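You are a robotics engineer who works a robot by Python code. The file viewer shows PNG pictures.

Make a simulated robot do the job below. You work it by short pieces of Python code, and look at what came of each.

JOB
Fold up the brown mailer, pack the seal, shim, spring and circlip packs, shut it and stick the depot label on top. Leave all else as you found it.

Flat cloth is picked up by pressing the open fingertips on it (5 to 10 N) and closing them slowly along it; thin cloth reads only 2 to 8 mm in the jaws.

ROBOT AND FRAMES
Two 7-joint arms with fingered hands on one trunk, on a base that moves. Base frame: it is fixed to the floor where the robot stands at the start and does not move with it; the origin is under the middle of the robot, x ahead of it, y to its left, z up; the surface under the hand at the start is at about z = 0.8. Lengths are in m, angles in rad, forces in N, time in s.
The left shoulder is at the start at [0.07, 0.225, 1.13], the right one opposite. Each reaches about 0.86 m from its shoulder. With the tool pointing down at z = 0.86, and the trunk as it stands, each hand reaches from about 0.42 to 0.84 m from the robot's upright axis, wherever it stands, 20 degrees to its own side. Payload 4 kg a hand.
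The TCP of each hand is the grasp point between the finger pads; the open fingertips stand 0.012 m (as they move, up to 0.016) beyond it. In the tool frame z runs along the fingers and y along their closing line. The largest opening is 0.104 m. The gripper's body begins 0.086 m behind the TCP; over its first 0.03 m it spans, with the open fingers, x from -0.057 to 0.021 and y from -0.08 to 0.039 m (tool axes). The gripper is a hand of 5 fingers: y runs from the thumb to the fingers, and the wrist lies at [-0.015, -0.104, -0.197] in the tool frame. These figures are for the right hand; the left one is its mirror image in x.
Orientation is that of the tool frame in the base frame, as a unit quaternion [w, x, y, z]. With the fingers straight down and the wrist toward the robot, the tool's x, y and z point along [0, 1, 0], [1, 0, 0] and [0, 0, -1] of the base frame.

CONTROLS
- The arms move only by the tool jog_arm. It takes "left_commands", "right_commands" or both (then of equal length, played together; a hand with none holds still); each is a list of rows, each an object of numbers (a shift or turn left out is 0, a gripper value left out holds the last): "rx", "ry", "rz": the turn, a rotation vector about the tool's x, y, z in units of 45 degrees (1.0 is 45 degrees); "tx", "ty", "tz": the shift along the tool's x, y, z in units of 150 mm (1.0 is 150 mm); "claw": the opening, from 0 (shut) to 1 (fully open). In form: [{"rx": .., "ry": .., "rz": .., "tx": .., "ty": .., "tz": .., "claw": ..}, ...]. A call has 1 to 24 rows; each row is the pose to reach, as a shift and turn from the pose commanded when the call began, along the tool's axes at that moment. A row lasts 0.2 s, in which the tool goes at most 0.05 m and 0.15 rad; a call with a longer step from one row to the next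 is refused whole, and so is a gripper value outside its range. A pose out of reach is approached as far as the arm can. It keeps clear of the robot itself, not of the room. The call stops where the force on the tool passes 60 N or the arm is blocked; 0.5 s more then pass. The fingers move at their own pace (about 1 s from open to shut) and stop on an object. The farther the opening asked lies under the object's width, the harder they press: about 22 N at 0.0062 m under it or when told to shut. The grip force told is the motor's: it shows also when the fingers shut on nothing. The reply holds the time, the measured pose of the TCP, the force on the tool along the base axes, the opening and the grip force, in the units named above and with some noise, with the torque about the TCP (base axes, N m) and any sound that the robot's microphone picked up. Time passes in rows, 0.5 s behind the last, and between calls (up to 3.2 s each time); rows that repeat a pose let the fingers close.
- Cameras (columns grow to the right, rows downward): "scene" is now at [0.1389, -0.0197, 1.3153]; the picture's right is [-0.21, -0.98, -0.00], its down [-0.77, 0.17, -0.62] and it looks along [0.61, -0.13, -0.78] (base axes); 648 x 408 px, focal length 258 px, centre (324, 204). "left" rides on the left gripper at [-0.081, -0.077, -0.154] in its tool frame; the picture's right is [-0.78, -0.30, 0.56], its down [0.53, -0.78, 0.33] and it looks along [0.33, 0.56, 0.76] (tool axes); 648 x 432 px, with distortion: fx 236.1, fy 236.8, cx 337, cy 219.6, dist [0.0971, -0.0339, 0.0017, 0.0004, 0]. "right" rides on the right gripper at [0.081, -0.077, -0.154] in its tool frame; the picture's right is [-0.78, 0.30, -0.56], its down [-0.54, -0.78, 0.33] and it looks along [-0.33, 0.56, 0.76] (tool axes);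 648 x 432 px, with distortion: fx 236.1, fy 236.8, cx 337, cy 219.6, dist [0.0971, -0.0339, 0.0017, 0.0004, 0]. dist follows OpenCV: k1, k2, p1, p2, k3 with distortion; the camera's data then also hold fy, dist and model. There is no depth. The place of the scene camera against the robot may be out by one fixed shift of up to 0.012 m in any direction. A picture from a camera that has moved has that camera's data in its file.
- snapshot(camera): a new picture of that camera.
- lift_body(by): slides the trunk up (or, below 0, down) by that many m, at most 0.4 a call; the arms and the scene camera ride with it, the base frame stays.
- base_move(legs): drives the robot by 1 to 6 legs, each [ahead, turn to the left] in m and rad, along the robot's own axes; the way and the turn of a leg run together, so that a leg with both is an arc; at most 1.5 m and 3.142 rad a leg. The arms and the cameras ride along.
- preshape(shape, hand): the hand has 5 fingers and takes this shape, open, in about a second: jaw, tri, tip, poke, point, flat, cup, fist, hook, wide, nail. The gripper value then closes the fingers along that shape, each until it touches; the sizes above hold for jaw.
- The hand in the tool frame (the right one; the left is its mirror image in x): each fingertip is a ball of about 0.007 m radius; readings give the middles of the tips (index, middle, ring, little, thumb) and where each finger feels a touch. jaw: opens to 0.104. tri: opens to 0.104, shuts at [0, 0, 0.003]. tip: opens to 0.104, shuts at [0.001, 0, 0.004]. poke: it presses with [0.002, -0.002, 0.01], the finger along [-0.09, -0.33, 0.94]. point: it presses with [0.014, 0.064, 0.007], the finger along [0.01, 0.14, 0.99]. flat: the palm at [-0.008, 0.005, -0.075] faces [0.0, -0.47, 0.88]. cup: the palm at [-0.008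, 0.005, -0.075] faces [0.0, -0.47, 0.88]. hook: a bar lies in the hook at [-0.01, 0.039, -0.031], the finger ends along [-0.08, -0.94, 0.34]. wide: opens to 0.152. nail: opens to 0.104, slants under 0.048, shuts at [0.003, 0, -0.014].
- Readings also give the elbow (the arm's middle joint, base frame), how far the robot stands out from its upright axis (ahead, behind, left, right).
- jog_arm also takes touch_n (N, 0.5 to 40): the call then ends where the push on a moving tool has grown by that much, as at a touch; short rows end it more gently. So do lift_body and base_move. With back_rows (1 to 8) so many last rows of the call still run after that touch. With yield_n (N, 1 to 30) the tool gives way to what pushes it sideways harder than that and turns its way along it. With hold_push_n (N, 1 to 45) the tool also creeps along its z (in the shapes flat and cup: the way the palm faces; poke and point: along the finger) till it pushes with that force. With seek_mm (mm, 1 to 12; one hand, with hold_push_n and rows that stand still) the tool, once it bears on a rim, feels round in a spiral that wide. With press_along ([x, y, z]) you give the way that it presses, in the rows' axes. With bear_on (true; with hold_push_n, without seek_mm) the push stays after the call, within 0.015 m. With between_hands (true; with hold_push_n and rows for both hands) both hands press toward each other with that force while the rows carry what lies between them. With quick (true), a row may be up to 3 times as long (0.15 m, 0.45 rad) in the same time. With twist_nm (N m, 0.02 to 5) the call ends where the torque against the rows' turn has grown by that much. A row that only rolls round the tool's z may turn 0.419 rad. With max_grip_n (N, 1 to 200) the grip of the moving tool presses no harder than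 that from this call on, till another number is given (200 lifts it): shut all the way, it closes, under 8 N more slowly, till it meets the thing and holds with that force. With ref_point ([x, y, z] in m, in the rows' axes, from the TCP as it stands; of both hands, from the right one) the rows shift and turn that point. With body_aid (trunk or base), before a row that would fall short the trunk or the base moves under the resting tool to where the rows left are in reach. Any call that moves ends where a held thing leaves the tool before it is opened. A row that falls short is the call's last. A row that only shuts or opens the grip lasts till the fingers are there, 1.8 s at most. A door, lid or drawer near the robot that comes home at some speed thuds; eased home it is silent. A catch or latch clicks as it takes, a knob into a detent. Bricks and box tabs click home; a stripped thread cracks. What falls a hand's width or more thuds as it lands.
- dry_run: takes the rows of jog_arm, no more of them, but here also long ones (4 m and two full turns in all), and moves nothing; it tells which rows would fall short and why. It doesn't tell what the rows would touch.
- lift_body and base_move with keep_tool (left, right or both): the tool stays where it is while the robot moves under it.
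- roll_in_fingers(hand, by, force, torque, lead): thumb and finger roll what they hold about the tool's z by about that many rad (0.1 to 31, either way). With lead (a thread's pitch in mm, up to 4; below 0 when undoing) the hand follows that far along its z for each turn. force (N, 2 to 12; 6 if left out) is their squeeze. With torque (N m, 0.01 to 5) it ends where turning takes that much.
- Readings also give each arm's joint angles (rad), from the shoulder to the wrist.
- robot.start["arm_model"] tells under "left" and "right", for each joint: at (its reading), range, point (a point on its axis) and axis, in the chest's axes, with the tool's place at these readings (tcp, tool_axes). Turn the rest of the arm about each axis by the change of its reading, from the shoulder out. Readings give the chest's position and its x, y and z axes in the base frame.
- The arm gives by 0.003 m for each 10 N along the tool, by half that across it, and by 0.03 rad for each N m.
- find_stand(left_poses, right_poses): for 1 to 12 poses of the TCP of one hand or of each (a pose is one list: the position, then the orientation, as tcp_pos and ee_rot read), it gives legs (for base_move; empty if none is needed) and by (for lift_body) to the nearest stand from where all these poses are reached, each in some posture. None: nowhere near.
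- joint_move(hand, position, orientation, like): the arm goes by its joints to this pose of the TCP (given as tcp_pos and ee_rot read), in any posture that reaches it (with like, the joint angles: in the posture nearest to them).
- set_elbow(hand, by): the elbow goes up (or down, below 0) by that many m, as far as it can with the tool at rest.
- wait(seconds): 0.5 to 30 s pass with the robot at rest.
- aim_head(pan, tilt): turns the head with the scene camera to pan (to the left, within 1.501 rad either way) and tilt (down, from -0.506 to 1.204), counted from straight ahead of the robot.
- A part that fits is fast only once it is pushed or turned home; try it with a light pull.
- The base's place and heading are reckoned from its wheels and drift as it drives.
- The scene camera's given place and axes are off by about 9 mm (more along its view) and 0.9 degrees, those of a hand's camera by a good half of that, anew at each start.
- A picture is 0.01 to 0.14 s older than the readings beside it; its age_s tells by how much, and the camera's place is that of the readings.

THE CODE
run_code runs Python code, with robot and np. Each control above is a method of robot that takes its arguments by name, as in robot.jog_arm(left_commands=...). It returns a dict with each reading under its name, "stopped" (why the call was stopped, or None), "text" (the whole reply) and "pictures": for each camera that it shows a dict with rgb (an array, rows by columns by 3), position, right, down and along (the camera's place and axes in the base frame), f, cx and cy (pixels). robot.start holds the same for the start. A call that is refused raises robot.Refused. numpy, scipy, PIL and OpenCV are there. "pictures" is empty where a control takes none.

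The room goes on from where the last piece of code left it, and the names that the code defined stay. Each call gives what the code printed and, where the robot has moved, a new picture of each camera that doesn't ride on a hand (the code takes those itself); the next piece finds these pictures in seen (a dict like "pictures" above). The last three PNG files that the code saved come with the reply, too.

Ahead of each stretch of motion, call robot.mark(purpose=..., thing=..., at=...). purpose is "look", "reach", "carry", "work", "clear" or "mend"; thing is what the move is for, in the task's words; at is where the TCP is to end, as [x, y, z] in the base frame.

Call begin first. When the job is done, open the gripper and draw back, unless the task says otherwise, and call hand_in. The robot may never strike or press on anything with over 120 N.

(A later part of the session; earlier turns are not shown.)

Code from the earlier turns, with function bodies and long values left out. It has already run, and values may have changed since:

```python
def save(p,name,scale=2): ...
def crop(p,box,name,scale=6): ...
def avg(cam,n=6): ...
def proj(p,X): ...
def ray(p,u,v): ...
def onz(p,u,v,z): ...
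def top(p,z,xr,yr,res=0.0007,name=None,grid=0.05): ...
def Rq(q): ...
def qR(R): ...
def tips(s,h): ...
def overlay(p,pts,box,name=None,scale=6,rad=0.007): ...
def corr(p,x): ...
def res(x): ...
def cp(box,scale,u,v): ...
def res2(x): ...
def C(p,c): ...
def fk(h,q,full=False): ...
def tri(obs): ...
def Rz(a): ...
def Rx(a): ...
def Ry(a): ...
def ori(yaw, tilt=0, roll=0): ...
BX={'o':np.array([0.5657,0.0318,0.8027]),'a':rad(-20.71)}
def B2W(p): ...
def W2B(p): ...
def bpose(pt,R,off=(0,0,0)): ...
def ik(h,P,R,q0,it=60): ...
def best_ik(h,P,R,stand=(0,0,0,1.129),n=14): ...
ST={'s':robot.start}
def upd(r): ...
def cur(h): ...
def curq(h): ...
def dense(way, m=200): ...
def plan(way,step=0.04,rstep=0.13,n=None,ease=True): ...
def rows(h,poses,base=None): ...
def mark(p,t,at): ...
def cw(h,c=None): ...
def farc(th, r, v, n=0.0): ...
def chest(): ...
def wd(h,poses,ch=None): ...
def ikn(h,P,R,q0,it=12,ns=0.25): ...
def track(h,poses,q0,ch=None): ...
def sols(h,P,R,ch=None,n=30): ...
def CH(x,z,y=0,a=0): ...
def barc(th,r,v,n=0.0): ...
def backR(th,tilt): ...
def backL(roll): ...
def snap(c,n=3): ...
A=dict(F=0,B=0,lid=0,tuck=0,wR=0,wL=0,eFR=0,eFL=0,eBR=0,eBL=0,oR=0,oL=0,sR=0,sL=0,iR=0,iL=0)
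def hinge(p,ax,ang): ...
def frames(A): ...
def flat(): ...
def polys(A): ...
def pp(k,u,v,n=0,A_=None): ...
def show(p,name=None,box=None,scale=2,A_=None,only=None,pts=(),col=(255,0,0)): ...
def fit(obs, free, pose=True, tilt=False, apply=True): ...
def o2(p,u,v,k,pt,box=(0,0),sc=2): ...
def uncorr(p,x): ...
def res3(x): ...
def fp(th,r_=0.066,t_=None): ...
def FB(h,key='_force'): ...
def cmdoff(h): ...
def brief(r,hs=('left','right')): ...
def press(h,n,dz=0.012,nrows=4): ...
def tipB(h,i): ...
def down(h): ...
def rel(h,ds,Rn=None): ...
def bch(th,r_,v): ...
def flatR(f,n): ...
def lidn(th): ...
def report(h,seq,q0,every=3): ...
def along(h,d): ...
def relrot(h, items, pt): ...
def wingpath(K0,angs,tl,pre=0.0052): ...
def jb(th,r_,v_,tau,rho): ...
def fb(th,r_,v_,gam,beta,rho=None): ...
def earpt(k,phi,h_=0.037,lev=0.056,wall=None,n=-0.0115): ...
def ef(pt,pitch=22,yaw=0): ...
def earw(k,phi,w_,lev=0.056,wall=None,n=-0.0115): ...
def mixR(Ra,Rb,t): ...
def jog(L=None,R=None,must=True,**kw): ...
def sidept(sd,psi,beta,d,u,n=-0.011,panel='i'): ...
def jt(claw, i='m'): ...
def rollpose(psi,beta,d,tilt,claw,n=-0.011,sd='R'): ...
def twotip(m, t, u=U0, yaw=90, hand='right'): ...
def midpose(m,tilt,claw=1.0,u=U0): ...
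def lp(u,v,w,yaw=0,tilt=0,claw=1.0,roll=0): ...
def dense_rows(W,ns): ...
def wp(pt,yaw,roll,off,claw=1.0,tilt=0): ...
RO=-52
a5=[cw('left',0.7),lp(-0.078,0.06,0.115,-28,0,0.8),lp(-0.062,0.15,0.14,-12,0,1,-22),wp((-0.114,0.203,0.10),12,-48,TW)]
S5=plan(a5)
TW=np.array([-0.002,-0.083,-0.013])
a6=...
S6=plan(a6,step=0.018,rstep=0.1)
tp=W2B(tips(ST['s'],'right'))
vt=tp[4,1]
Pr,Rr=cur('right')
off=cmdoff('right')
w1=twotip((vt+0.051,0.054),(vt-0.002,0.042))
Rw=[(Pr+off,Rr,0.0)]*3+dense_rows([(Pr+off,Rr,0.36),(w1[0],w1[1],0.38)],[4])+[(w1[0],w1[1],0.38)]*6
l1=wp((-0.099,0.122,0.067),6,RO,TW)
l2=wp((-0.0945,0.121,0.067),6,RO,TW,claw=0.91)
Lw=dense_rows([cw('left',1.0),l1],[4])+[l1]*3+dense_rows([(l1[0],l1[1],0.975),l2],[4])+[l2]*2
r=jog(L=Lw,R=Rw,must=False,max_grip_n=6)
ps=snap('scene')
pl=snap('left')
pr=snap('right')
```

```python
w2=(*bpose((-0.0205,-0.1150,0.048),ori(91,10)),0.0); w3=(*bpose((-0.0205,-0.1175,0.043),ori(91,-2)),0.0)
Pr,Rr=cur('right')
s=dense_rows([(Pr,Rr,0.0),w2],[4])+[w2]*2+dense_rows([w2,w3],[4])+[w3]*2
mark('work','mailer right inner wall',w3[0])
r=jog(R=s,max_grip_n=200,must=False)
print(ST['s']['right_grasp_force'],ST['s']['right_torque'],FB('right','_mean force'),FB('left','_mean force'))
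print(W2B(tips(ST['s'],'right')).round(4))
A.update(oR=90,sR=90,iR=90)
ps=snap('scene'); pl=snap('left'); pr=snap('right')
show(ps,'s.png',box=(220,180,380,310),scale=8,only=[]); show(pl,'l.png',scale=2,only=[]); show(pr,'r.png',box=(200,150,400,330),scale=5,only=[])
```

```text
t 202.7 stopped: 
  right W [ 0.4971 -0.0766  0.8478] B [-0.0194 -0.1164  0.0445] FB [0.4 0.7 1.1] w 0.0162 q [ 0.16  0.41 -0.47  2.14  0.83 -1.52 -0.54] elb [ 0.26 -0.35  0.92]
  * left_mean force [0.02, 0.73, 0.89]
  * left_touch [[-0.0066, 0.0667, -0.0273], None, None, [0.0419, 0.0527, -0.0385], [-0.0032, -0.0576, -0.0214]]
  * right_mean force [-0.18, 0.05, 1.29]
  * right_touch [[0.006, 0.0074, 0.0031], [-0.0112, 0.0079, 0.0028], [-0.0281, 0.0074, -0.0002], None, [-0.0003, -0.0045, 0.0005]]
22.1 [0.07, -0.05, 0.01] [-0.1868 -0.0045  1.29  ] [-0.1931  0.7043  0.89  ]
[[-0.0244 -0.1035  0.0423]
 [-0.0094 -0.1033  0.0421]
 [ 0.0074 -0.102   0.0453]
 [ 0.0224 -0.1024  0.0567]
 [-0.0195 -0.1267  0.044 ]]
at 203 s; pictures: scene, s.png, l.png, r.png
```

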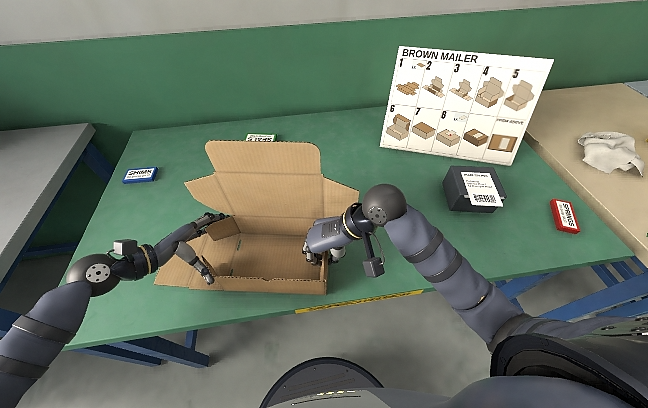

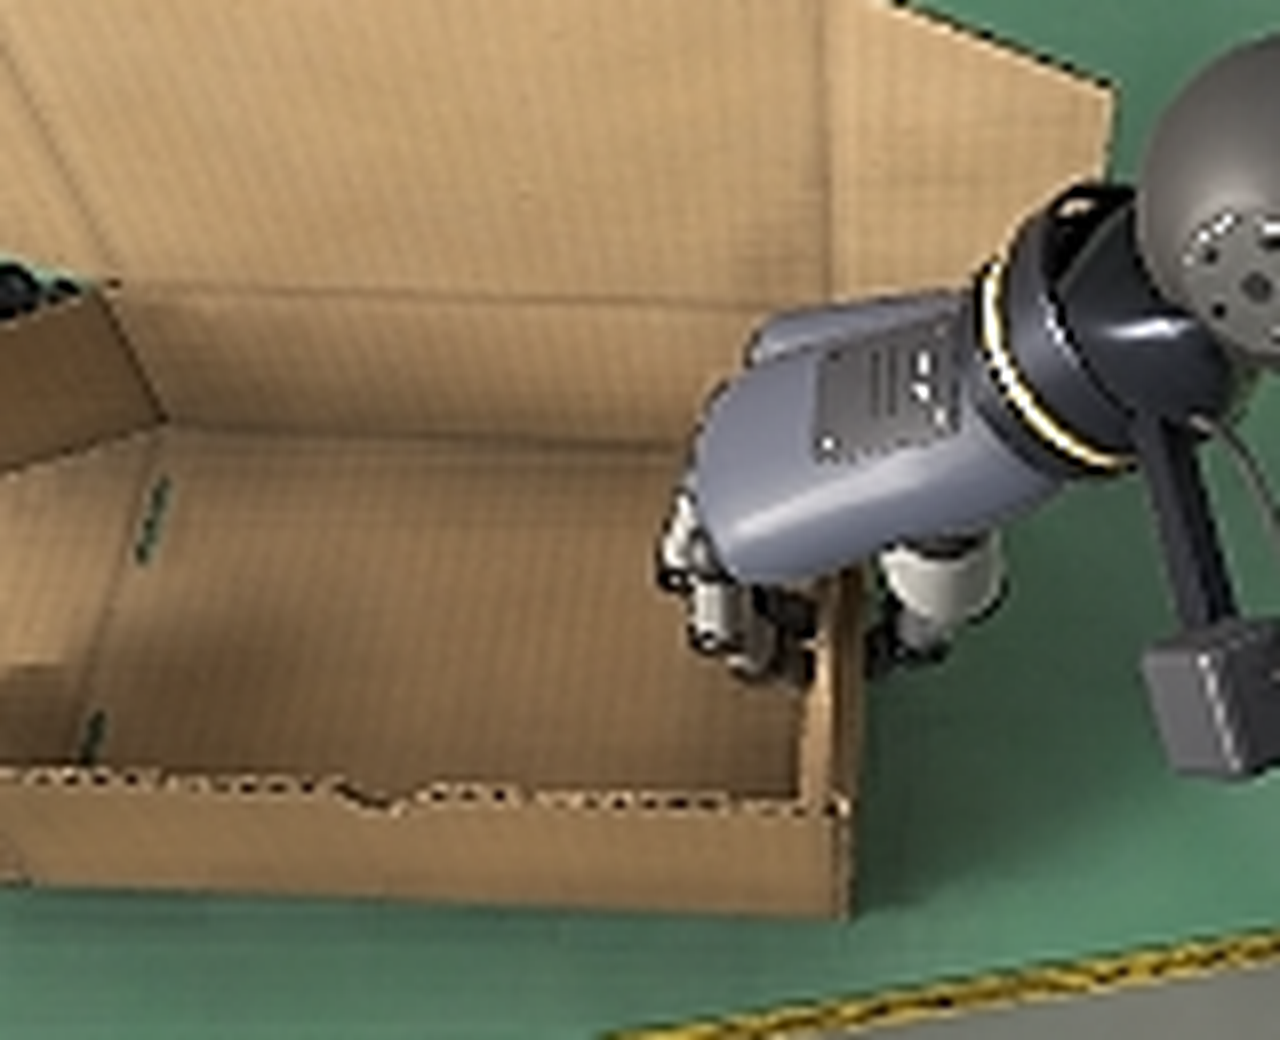

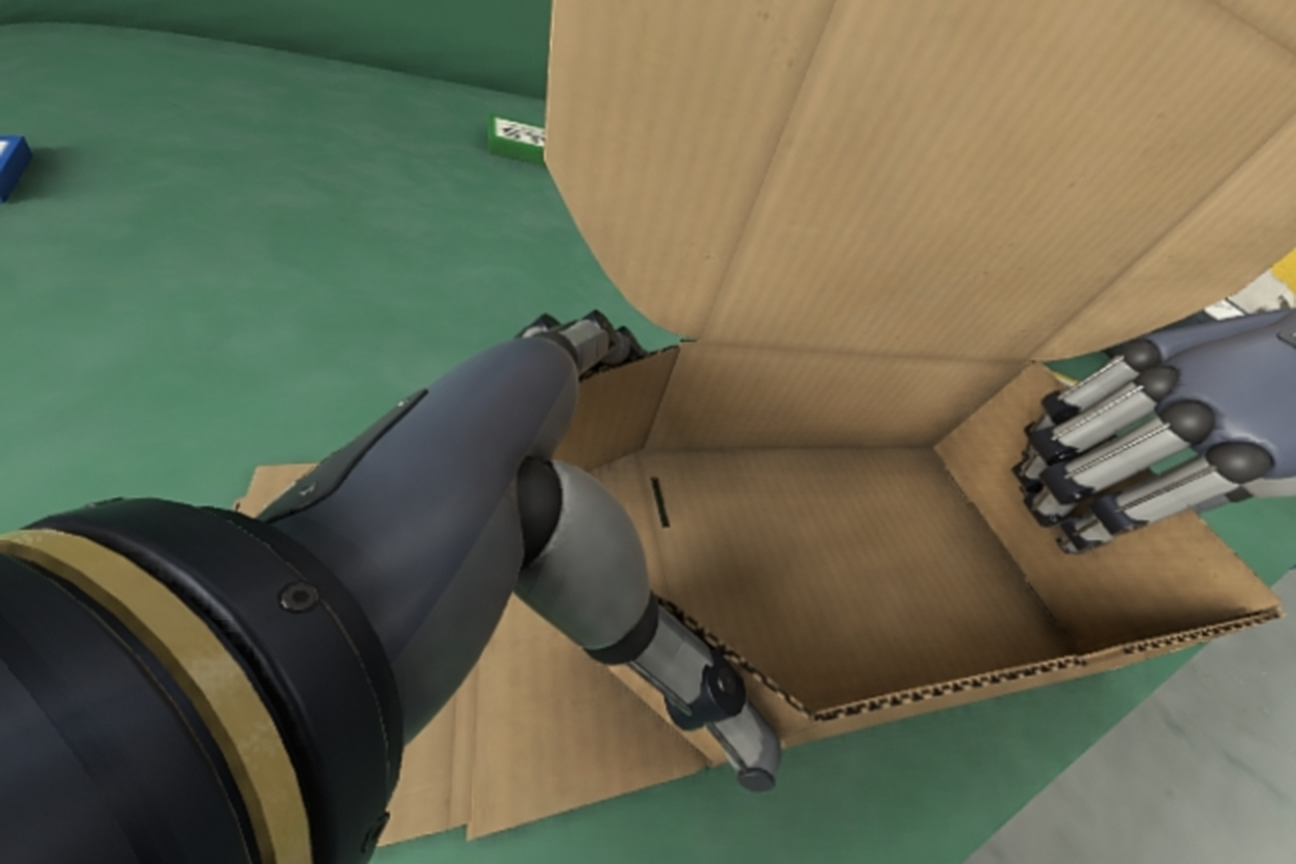

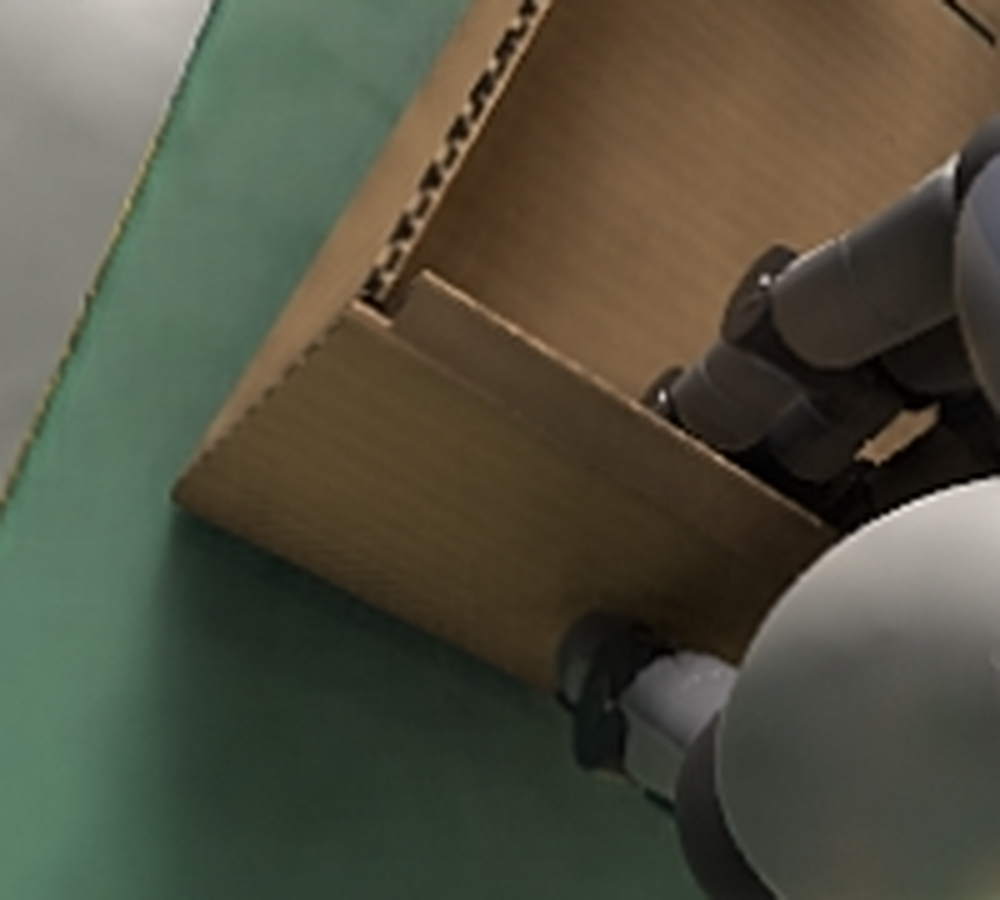

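```python
print([l for l in r['text'].split('\n') if 'sound' in l or 'click' in l or 'hear' in l])
Pr,Rr=cur('right')
w4=(*bpose((-0.0195,-0.1165,0.034),ori(91,-14)),0.0)
s=dense_rows([(Pr,Rr,0.0),w4],[6])+[w4]*2
print(jog(R=s,dry=True)['text'][:60])
mark('work','mailer right inner wall',w4[0])
r=jog(R=s,must=False)
print([l for l in r['text'].split('\n') if 'sound' in l or 'click' in l or 'hear' in l])
print(ST['s']['right_grasp_force'],ST['s']['right_torque'],FB('right','_mean force'),FB('left','_mean force'))
print(W2B(tips(ST['s'],'right')).round(4))
ps=snap('scene'); pl=snap('left'); pr=snap('right')
show(ps,'s.png',box=(220,180,380,310),scale=8,only=[]); show(pl,'l.png',box=(440,160,648,350),scale=5,only=[]); show(pr,'r.png',box=(200,150,400,330),scale=5,only=[])
```

```text
[]
8 rows: every row is in reach
every row is in reach
right fingertips at the last pose, as 
t 204.8 stopped: 
  right W [ 0.4982 -0.0762  0.8436] B [-0.0185 -0.1157  0.0403] FB [ 0.3 -4.5 18.6] w 0.0139 q [ 0.29  0.35 -0.6   2.09  0.7  -1.71 -0.42] elb [ 0.3  -0.33  0.92]
  * left_mean force [0.75, 1.53, 0.41]
  * left_touch [[-0.0066, 0.0674, -0.0257], None, None, [0.042, 0.0521, -0.0369], [-0.0025, -0.0577, -0.0212]]
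  * right_mean force [-0.68, -4.02, 18.45]
  * right_touch [[0.0068, 0.0035, 0.0031], [-0.0097, 0.0055, 0.002], None, None, [0.0015, -0.0058, 0.0005]]
[]
22.1 [0.0, -0.01, -0.02] [ 0.5183 -4.044  18.45  ] [0.2727 1.682  0.41  ]
[[-0.0245 -0.1083  0.0367]
 [-0.0089 -0.1062  0.0365]
 [ 0.0083 -0.1033  0.0386]
 [ 0.0234 -0.0996  0.0495]
 [-0.0203 -0.126   0.0417]]
at 205 s; pictures: scene, s.png, l.png, r.png
```

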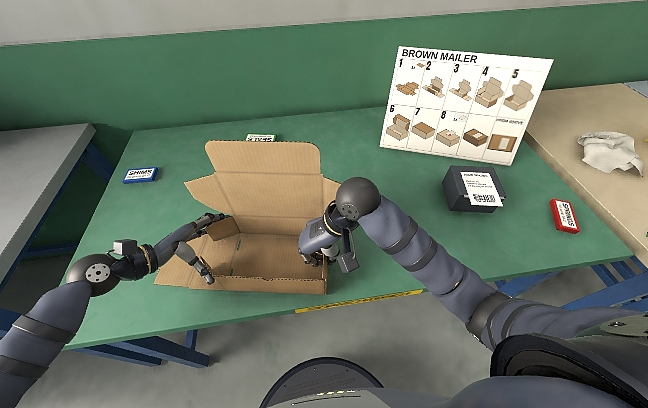

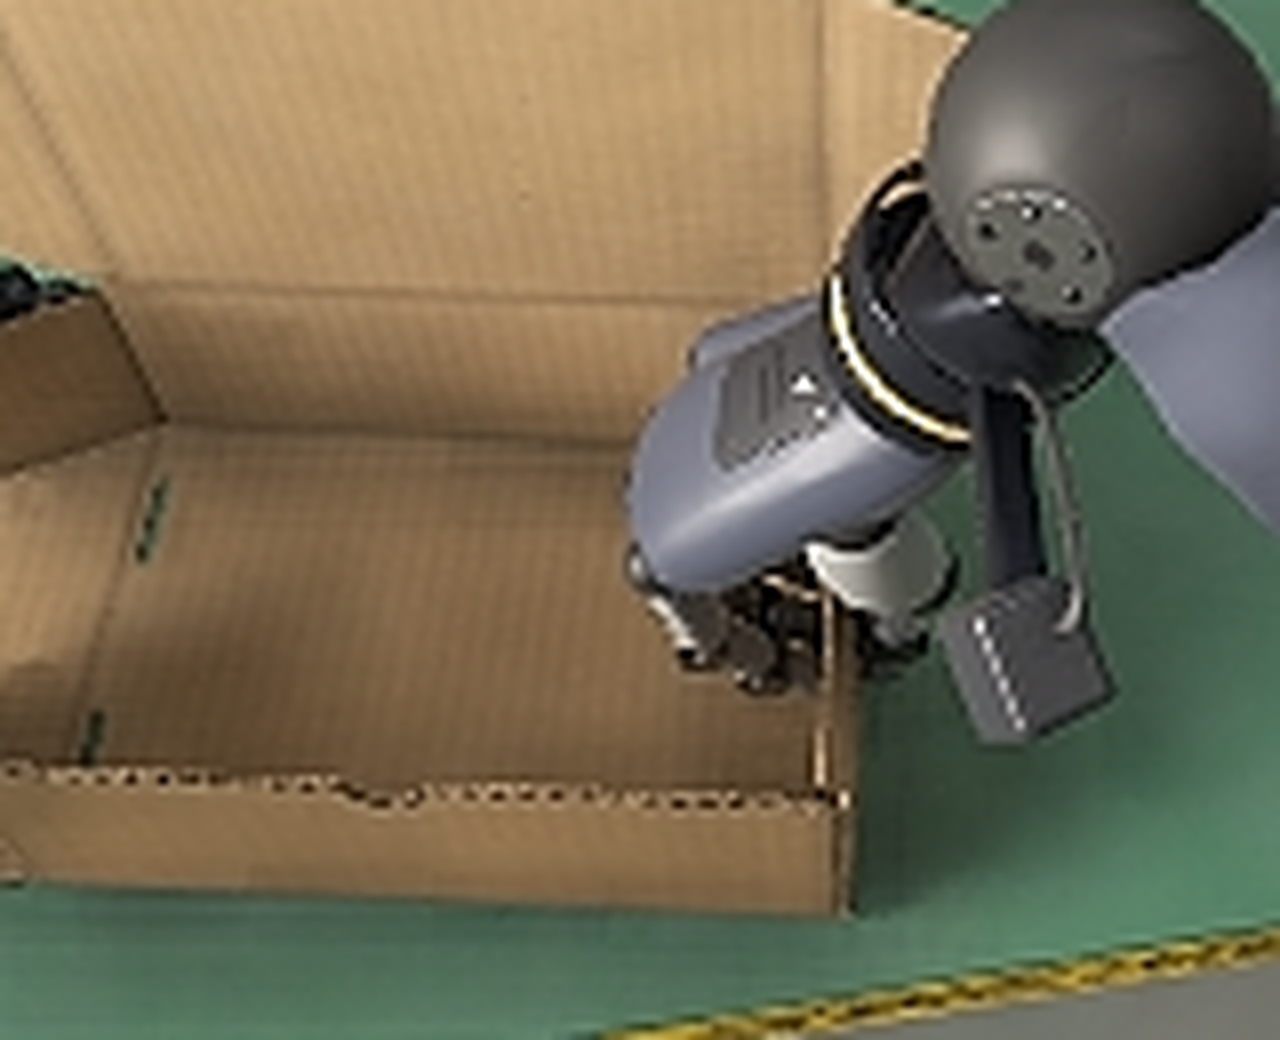

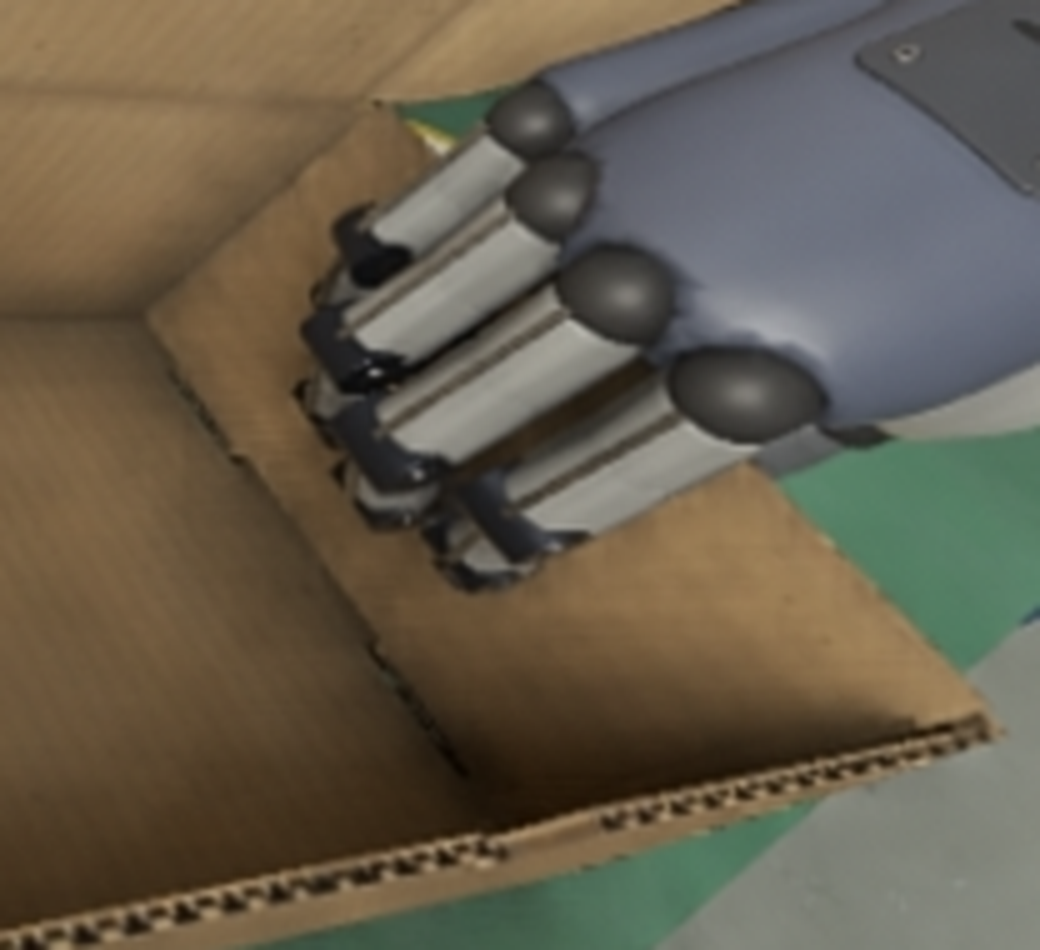

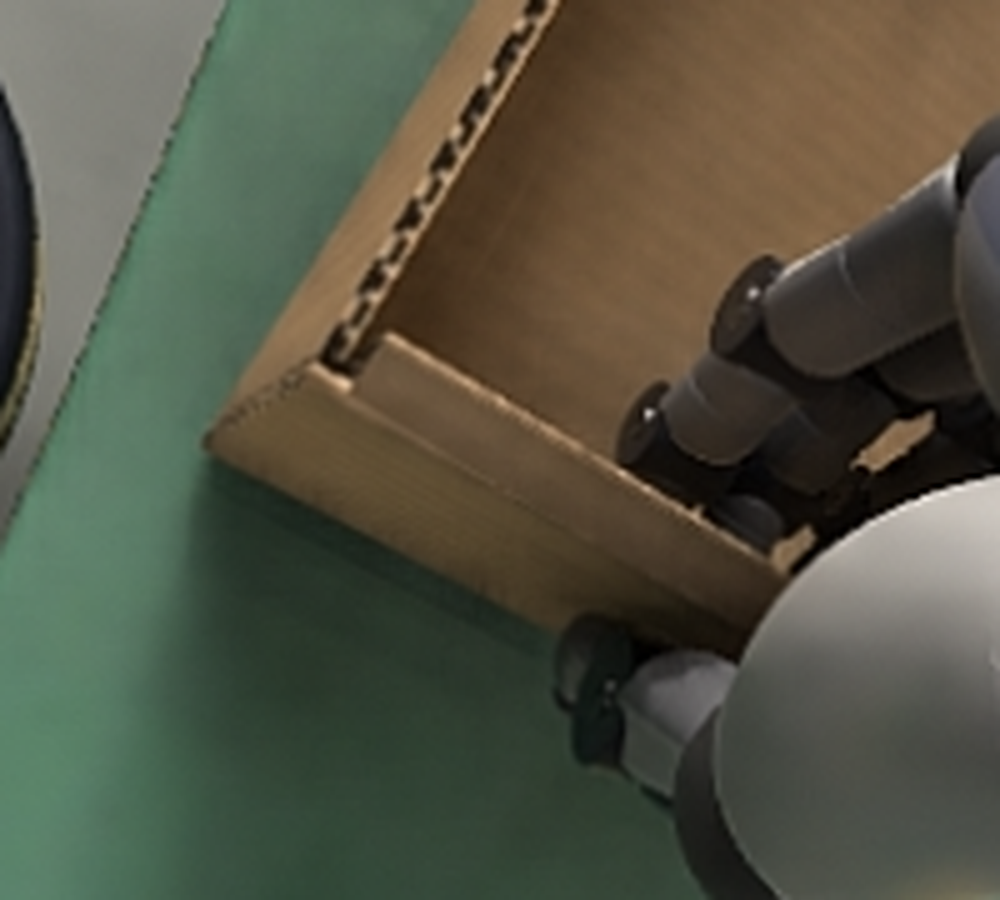

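```python
print(r['text'][-700:]); print([k for k in r if k not in robot.start])
pl=snap('left',8)
show(pl,'l.png',box=(460,215,545,325),scale=11,only=[])
obs=[o2(pl,654,479,'base',(0.056,0.1117)),o2(pl,666,526,'base',(0.025,0.1117)),o2(pl,469,839,'oL',(-0.081,0.201)),o2(pl,256,467,'iL',(0.069,0.289)),o2(pr,206,443,'base',(-0.081,-0.12,-0.002),(200,150),5),o2(ps,850,912,'base',(-0.081,-0.12,-0.002),(220,180),8),o2(ps,163,480,'base',(0.056,0.1117),(220,180),8),o2(ps,141,560,'base',(0.025,0.1117),(220,180),8),o2(ps,100,712,'base',(-0.025,0.1117),(220,180),8),o2(pl,815,718,'F',(-0.159,0.1168,-0.0015)),o2(pr,330,362,'F',(-0.159,-0.1168,-0.0015),(200,150),5),o2(pl,681,344,'B',(0.154,0.1155))]
x=fit(obs,['B','F'])
show(pl,'l2.png',scale=2)
print(W2B(tips(ST['s'],'right')).round(4))
```

```text
fingertips: [[0.0059, 0.0081, 0.0017], [-0.0097, 0.01, 0.0015], [-0.0269, 0.0121, -0.0012], [-0.0421, 0.0129, -0.0126], [0.0019, -0.0103, 0.0011]]
right_touch: [[0.0068, 0.0035, 0.0031], [-0.0097, 0.0055, 0.002], -, -, [0.0015, -0.0058, 0.0005]]
right_joint angles: [0.29, 0.351, -0.6, 2.086, 0.703, -1.714, -0.422]
right_elbow: [0.2979, -0.329, 0.924]
right joints allow a turn about the tool's z of: [1.92, -3.316]
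trunk travel left (down, up): [-0.715, 0.225]
robot x, y, heading: [0.1217, -0.0002, -0.002]
stands out: [0.547, 0.27, 0.544, 0.401]
chest position: [0.1214, 0.0008, 1.2205]
chest axes: [[1.0, -0.0016, 0.0013], [0.0016, 1.0, 0.0], [-0.0013, 0.0, 1.0]]
head pan, tilt: [-0.216, 0.902]
['left_mean force', 'left_touch', 'right_mean force', 'right_touch', "right joints allow a turn about the tool's z of"]
shift [-0.0043 -0.0007  0.    ] yaw,pitch,roll [ 2.3  0.  -0. ] {'B': np.float64(90.2), 'F': np.float64(90.1)} res [-0.6 -2.8 -0.7 -2.3  2.   1.3 -0.9 -1.4 -2.4  0.4  0.7  1.3  0.2 -0.9  0.1 -0.3  0.2 -0.8 -1.4  0.  -0.7  0.6 -3.   0.3]
[[-0.0247 -0.1055  0.0367]
 [-0.009  -0.104   0.0365]
 [ 0.0082 -0.1018  0.0386]
 [ 0.0235 -0.0987  0.0495]
 [-0.0212 -0.1233  0.0417]]
at 205 s; pictures: l.png, l2.png
```

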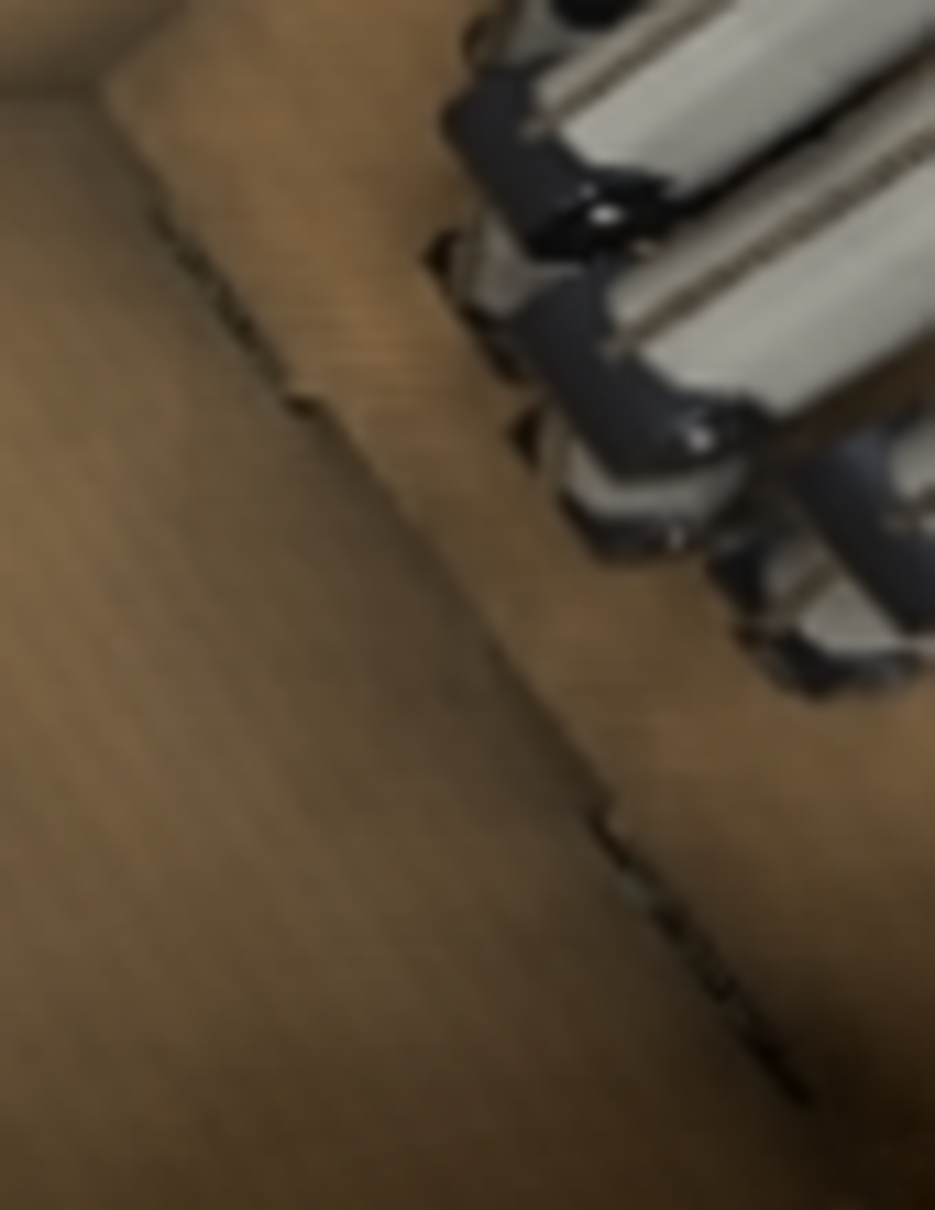

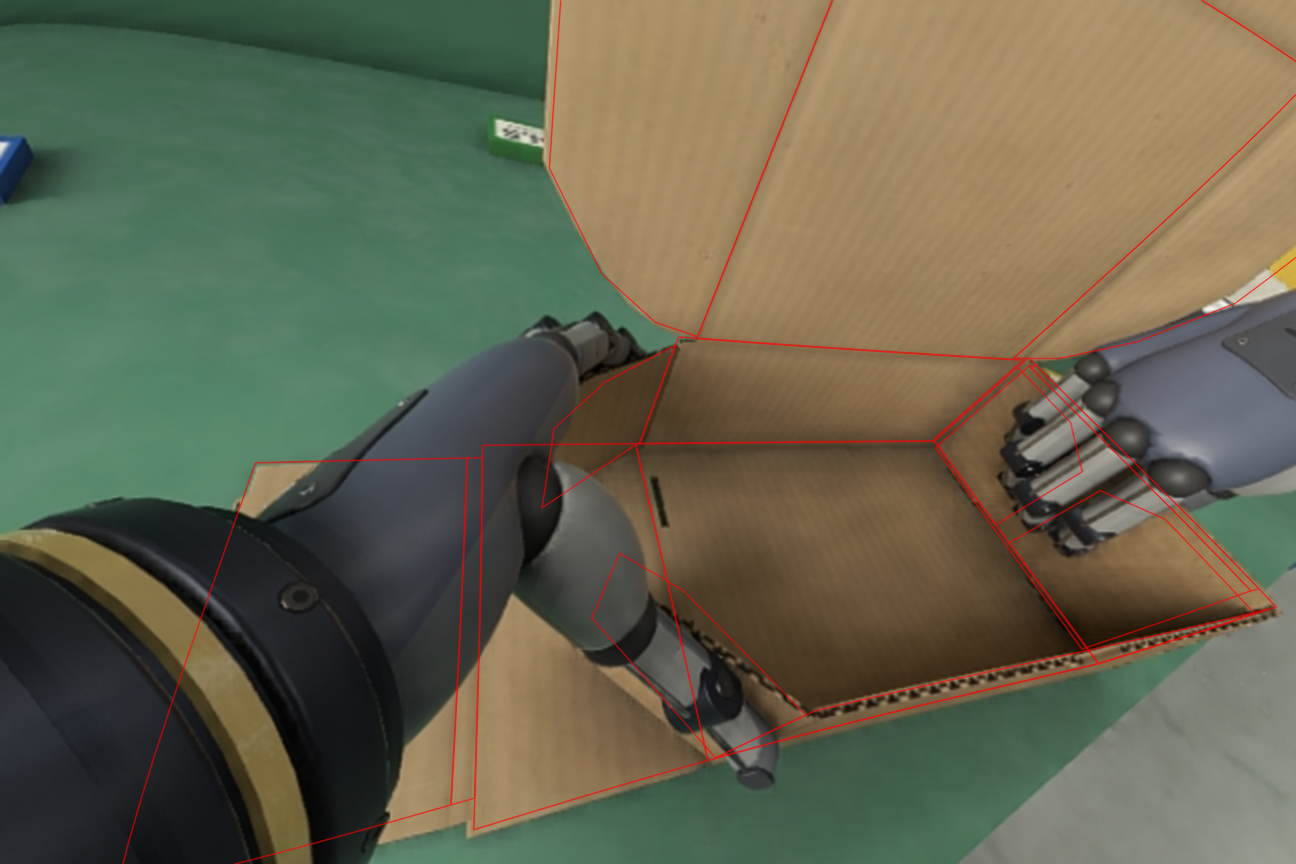

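```python
def snd(r): print('SOUND:',[l for l in r['text'].split('\n') if any(k in l.lower() for k in ('sound','click','hear','micro','thud'))])
Pr,Rr=cur('right'); dn=(Rr.T@np.array([0,0,-1.])).tolist()
mark('work','mailer right inner wall, top down',Pr-[0,0,0.02])
r=upd(robot.jog_arm(right_commands=[{'claw':0.0}]*9,max_grip_n=9,hold_push_n=32,press_along=dn)); brief(r,['right']); snd(r)
print(ST['s']['right_grasp_force'],ST['s']['right_torque'],FB('right','_mean force'),FB('left','_mean force'))
print(W2B(tips(ST['s'],'right')).round(4))
ps=snap('scene'); pl=snap('left',6); pr=snap('right')
show(ps,'s.png',box=(220,180,380,310),scale=8,only=[]); show(pl,'l.png',box=(440,160,648,350),scale=5,only=[]); show(pr,'r.png',box=(200,150,400,330),scale=5,only=[])
```

```text
t 207.1 stopped: 
  right W [ 0.4976 -0.0755  0.8155] B [-0.0197 -0.1126  0.0122] FB [ 1.7 -8.8 30.4] w 0.0146 q [ 0.25  0.37 -0.61  2.03  0.69 -1.62 -0.47] elb [ 0.28 -0.33  0.92]
  * left_mean force [0.52, 2.04, 0.4]
  * left_touch [[-0.0068, 0.0673, -0.0258], None, None, [0.0419, 0.0505, -0.0367], [-0.0018, -0.0569, -0.0206]]
  * right_mean force [-1.42, -4.6, 16.38]
  * right_touch [[0.0073, 0.0065, 0.0052], [-0.0115, 0.0062, 0.0035], None, None, [0.0084, -0.0202, -0.0664]]
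SOUND: []
9.3 [0.55, 0.1, 0.04] [-0.2104 -4.8096 16.38  ] [-0.0129  2.1052  0.4   ]
[[-0.0259 -0.1033  0.0073]
 [-0.0089 -0.102   0.006 ]
 [ 0.0076 -0.1017  0.0098]
 [ 0.0229 -0.0973  0.0222]
 [-0.0222 -0.124   0.0131]]
at 207 s; pictures: scene, s.png, l.png, r.png
```

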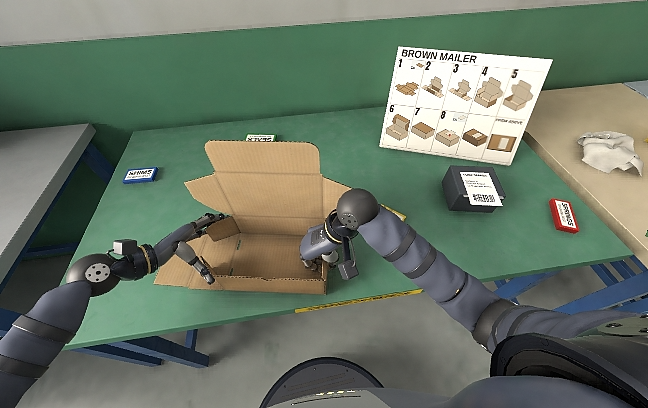

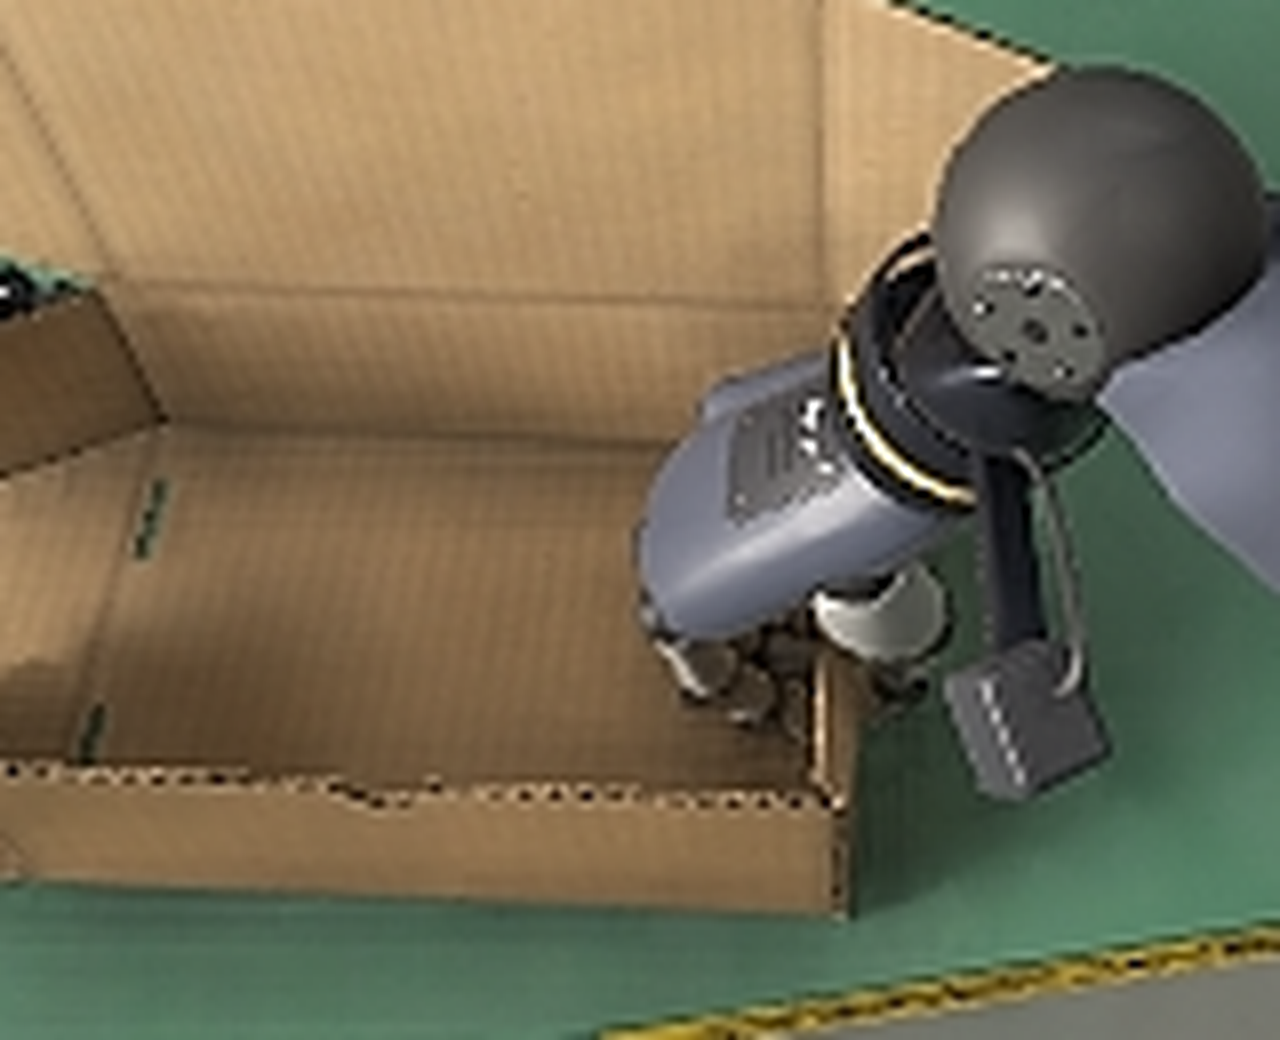

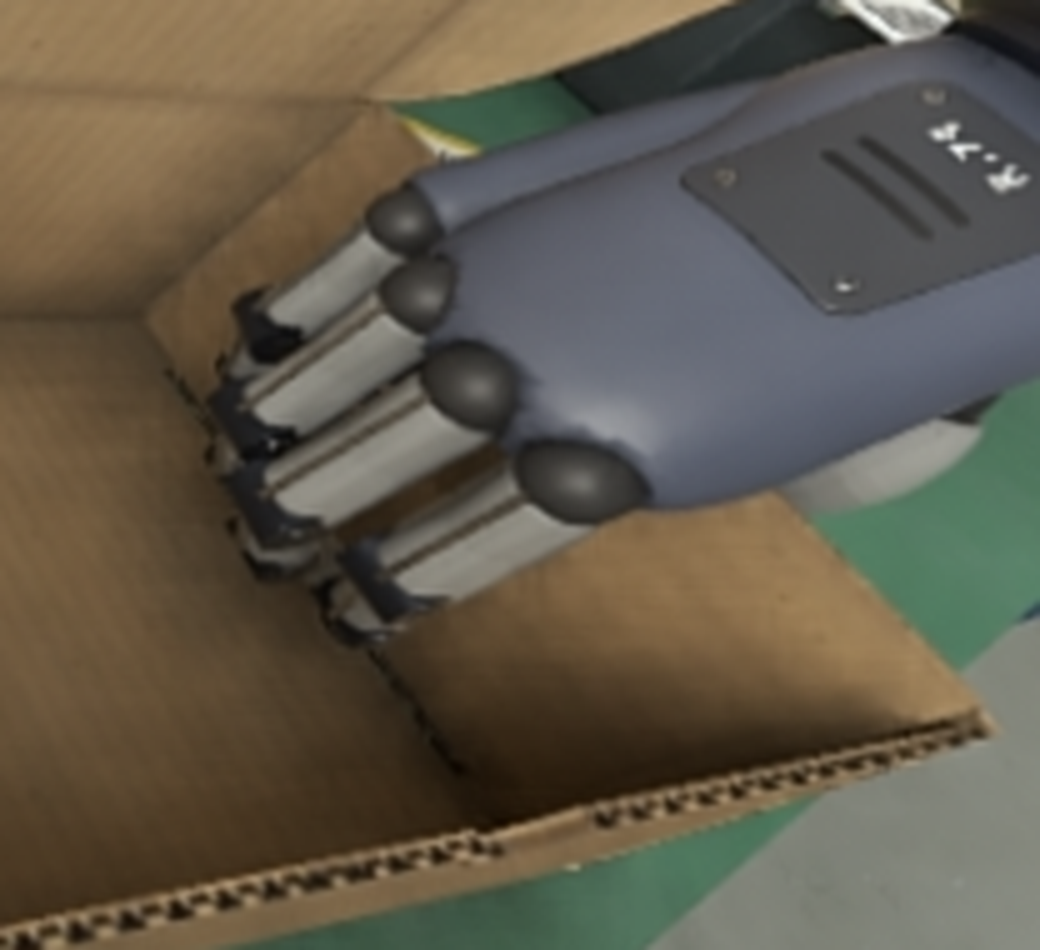

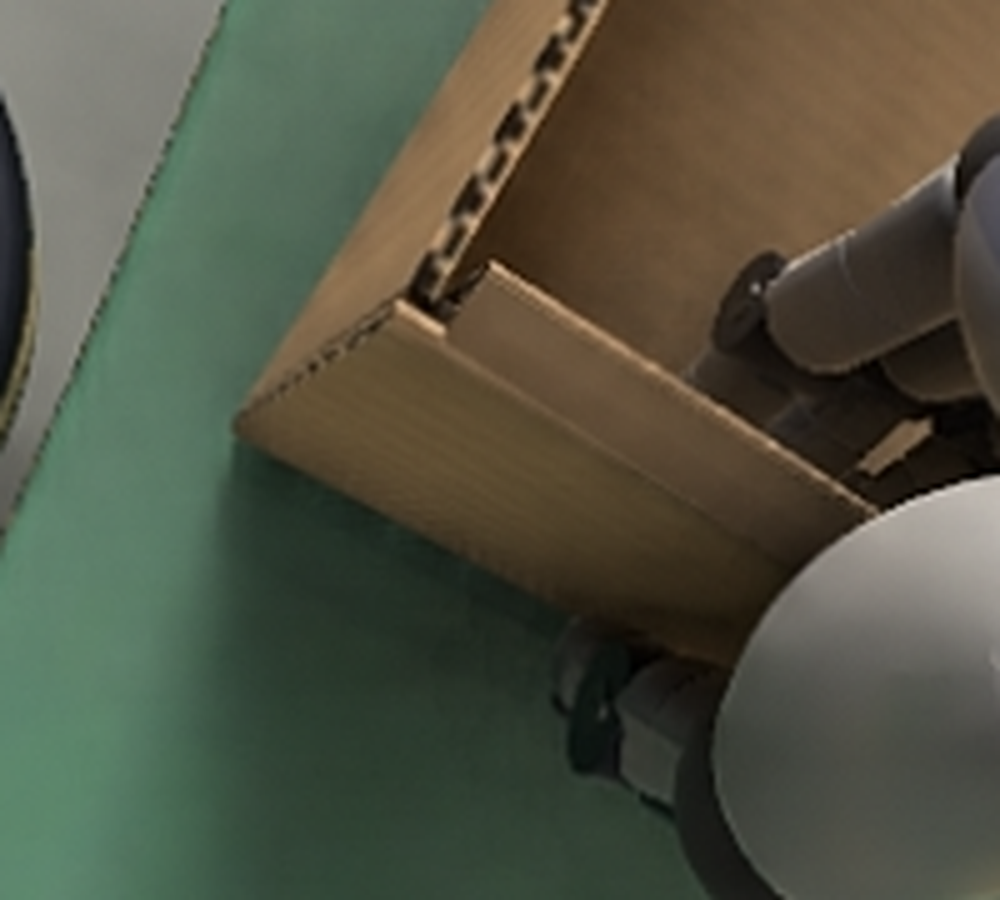

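```python
pl=snap('left',10); pr=snap('right',8)
show(pl,'l.png',box=(460,215,545,325),scale=11,only=[]); show(pr,'r.png',box=(265,185,335,245),scale=14,only=[]); show(pl,'l2.png',box=(590,270,648,330),scale=14,only=[])
print(W2B(pl['position']),W2B(pr['position']))
# ridge and outer top in the (v,w) plane, from the three cameras
def vwline(p,uv):
    o=W2B(p['position']); d=ray(p,uv); d=(d[1] if isinstance(d,tuple) else d)@Rz(BX['a']); return o[1:],d[1:]/np.hypot(*d[1:])
```

```text
[-0.0893  0.1979  0.2127] [-0.0916 -0.1459  0.1725]
at 207 s; pictures: l.png, r.png, l2.png
```

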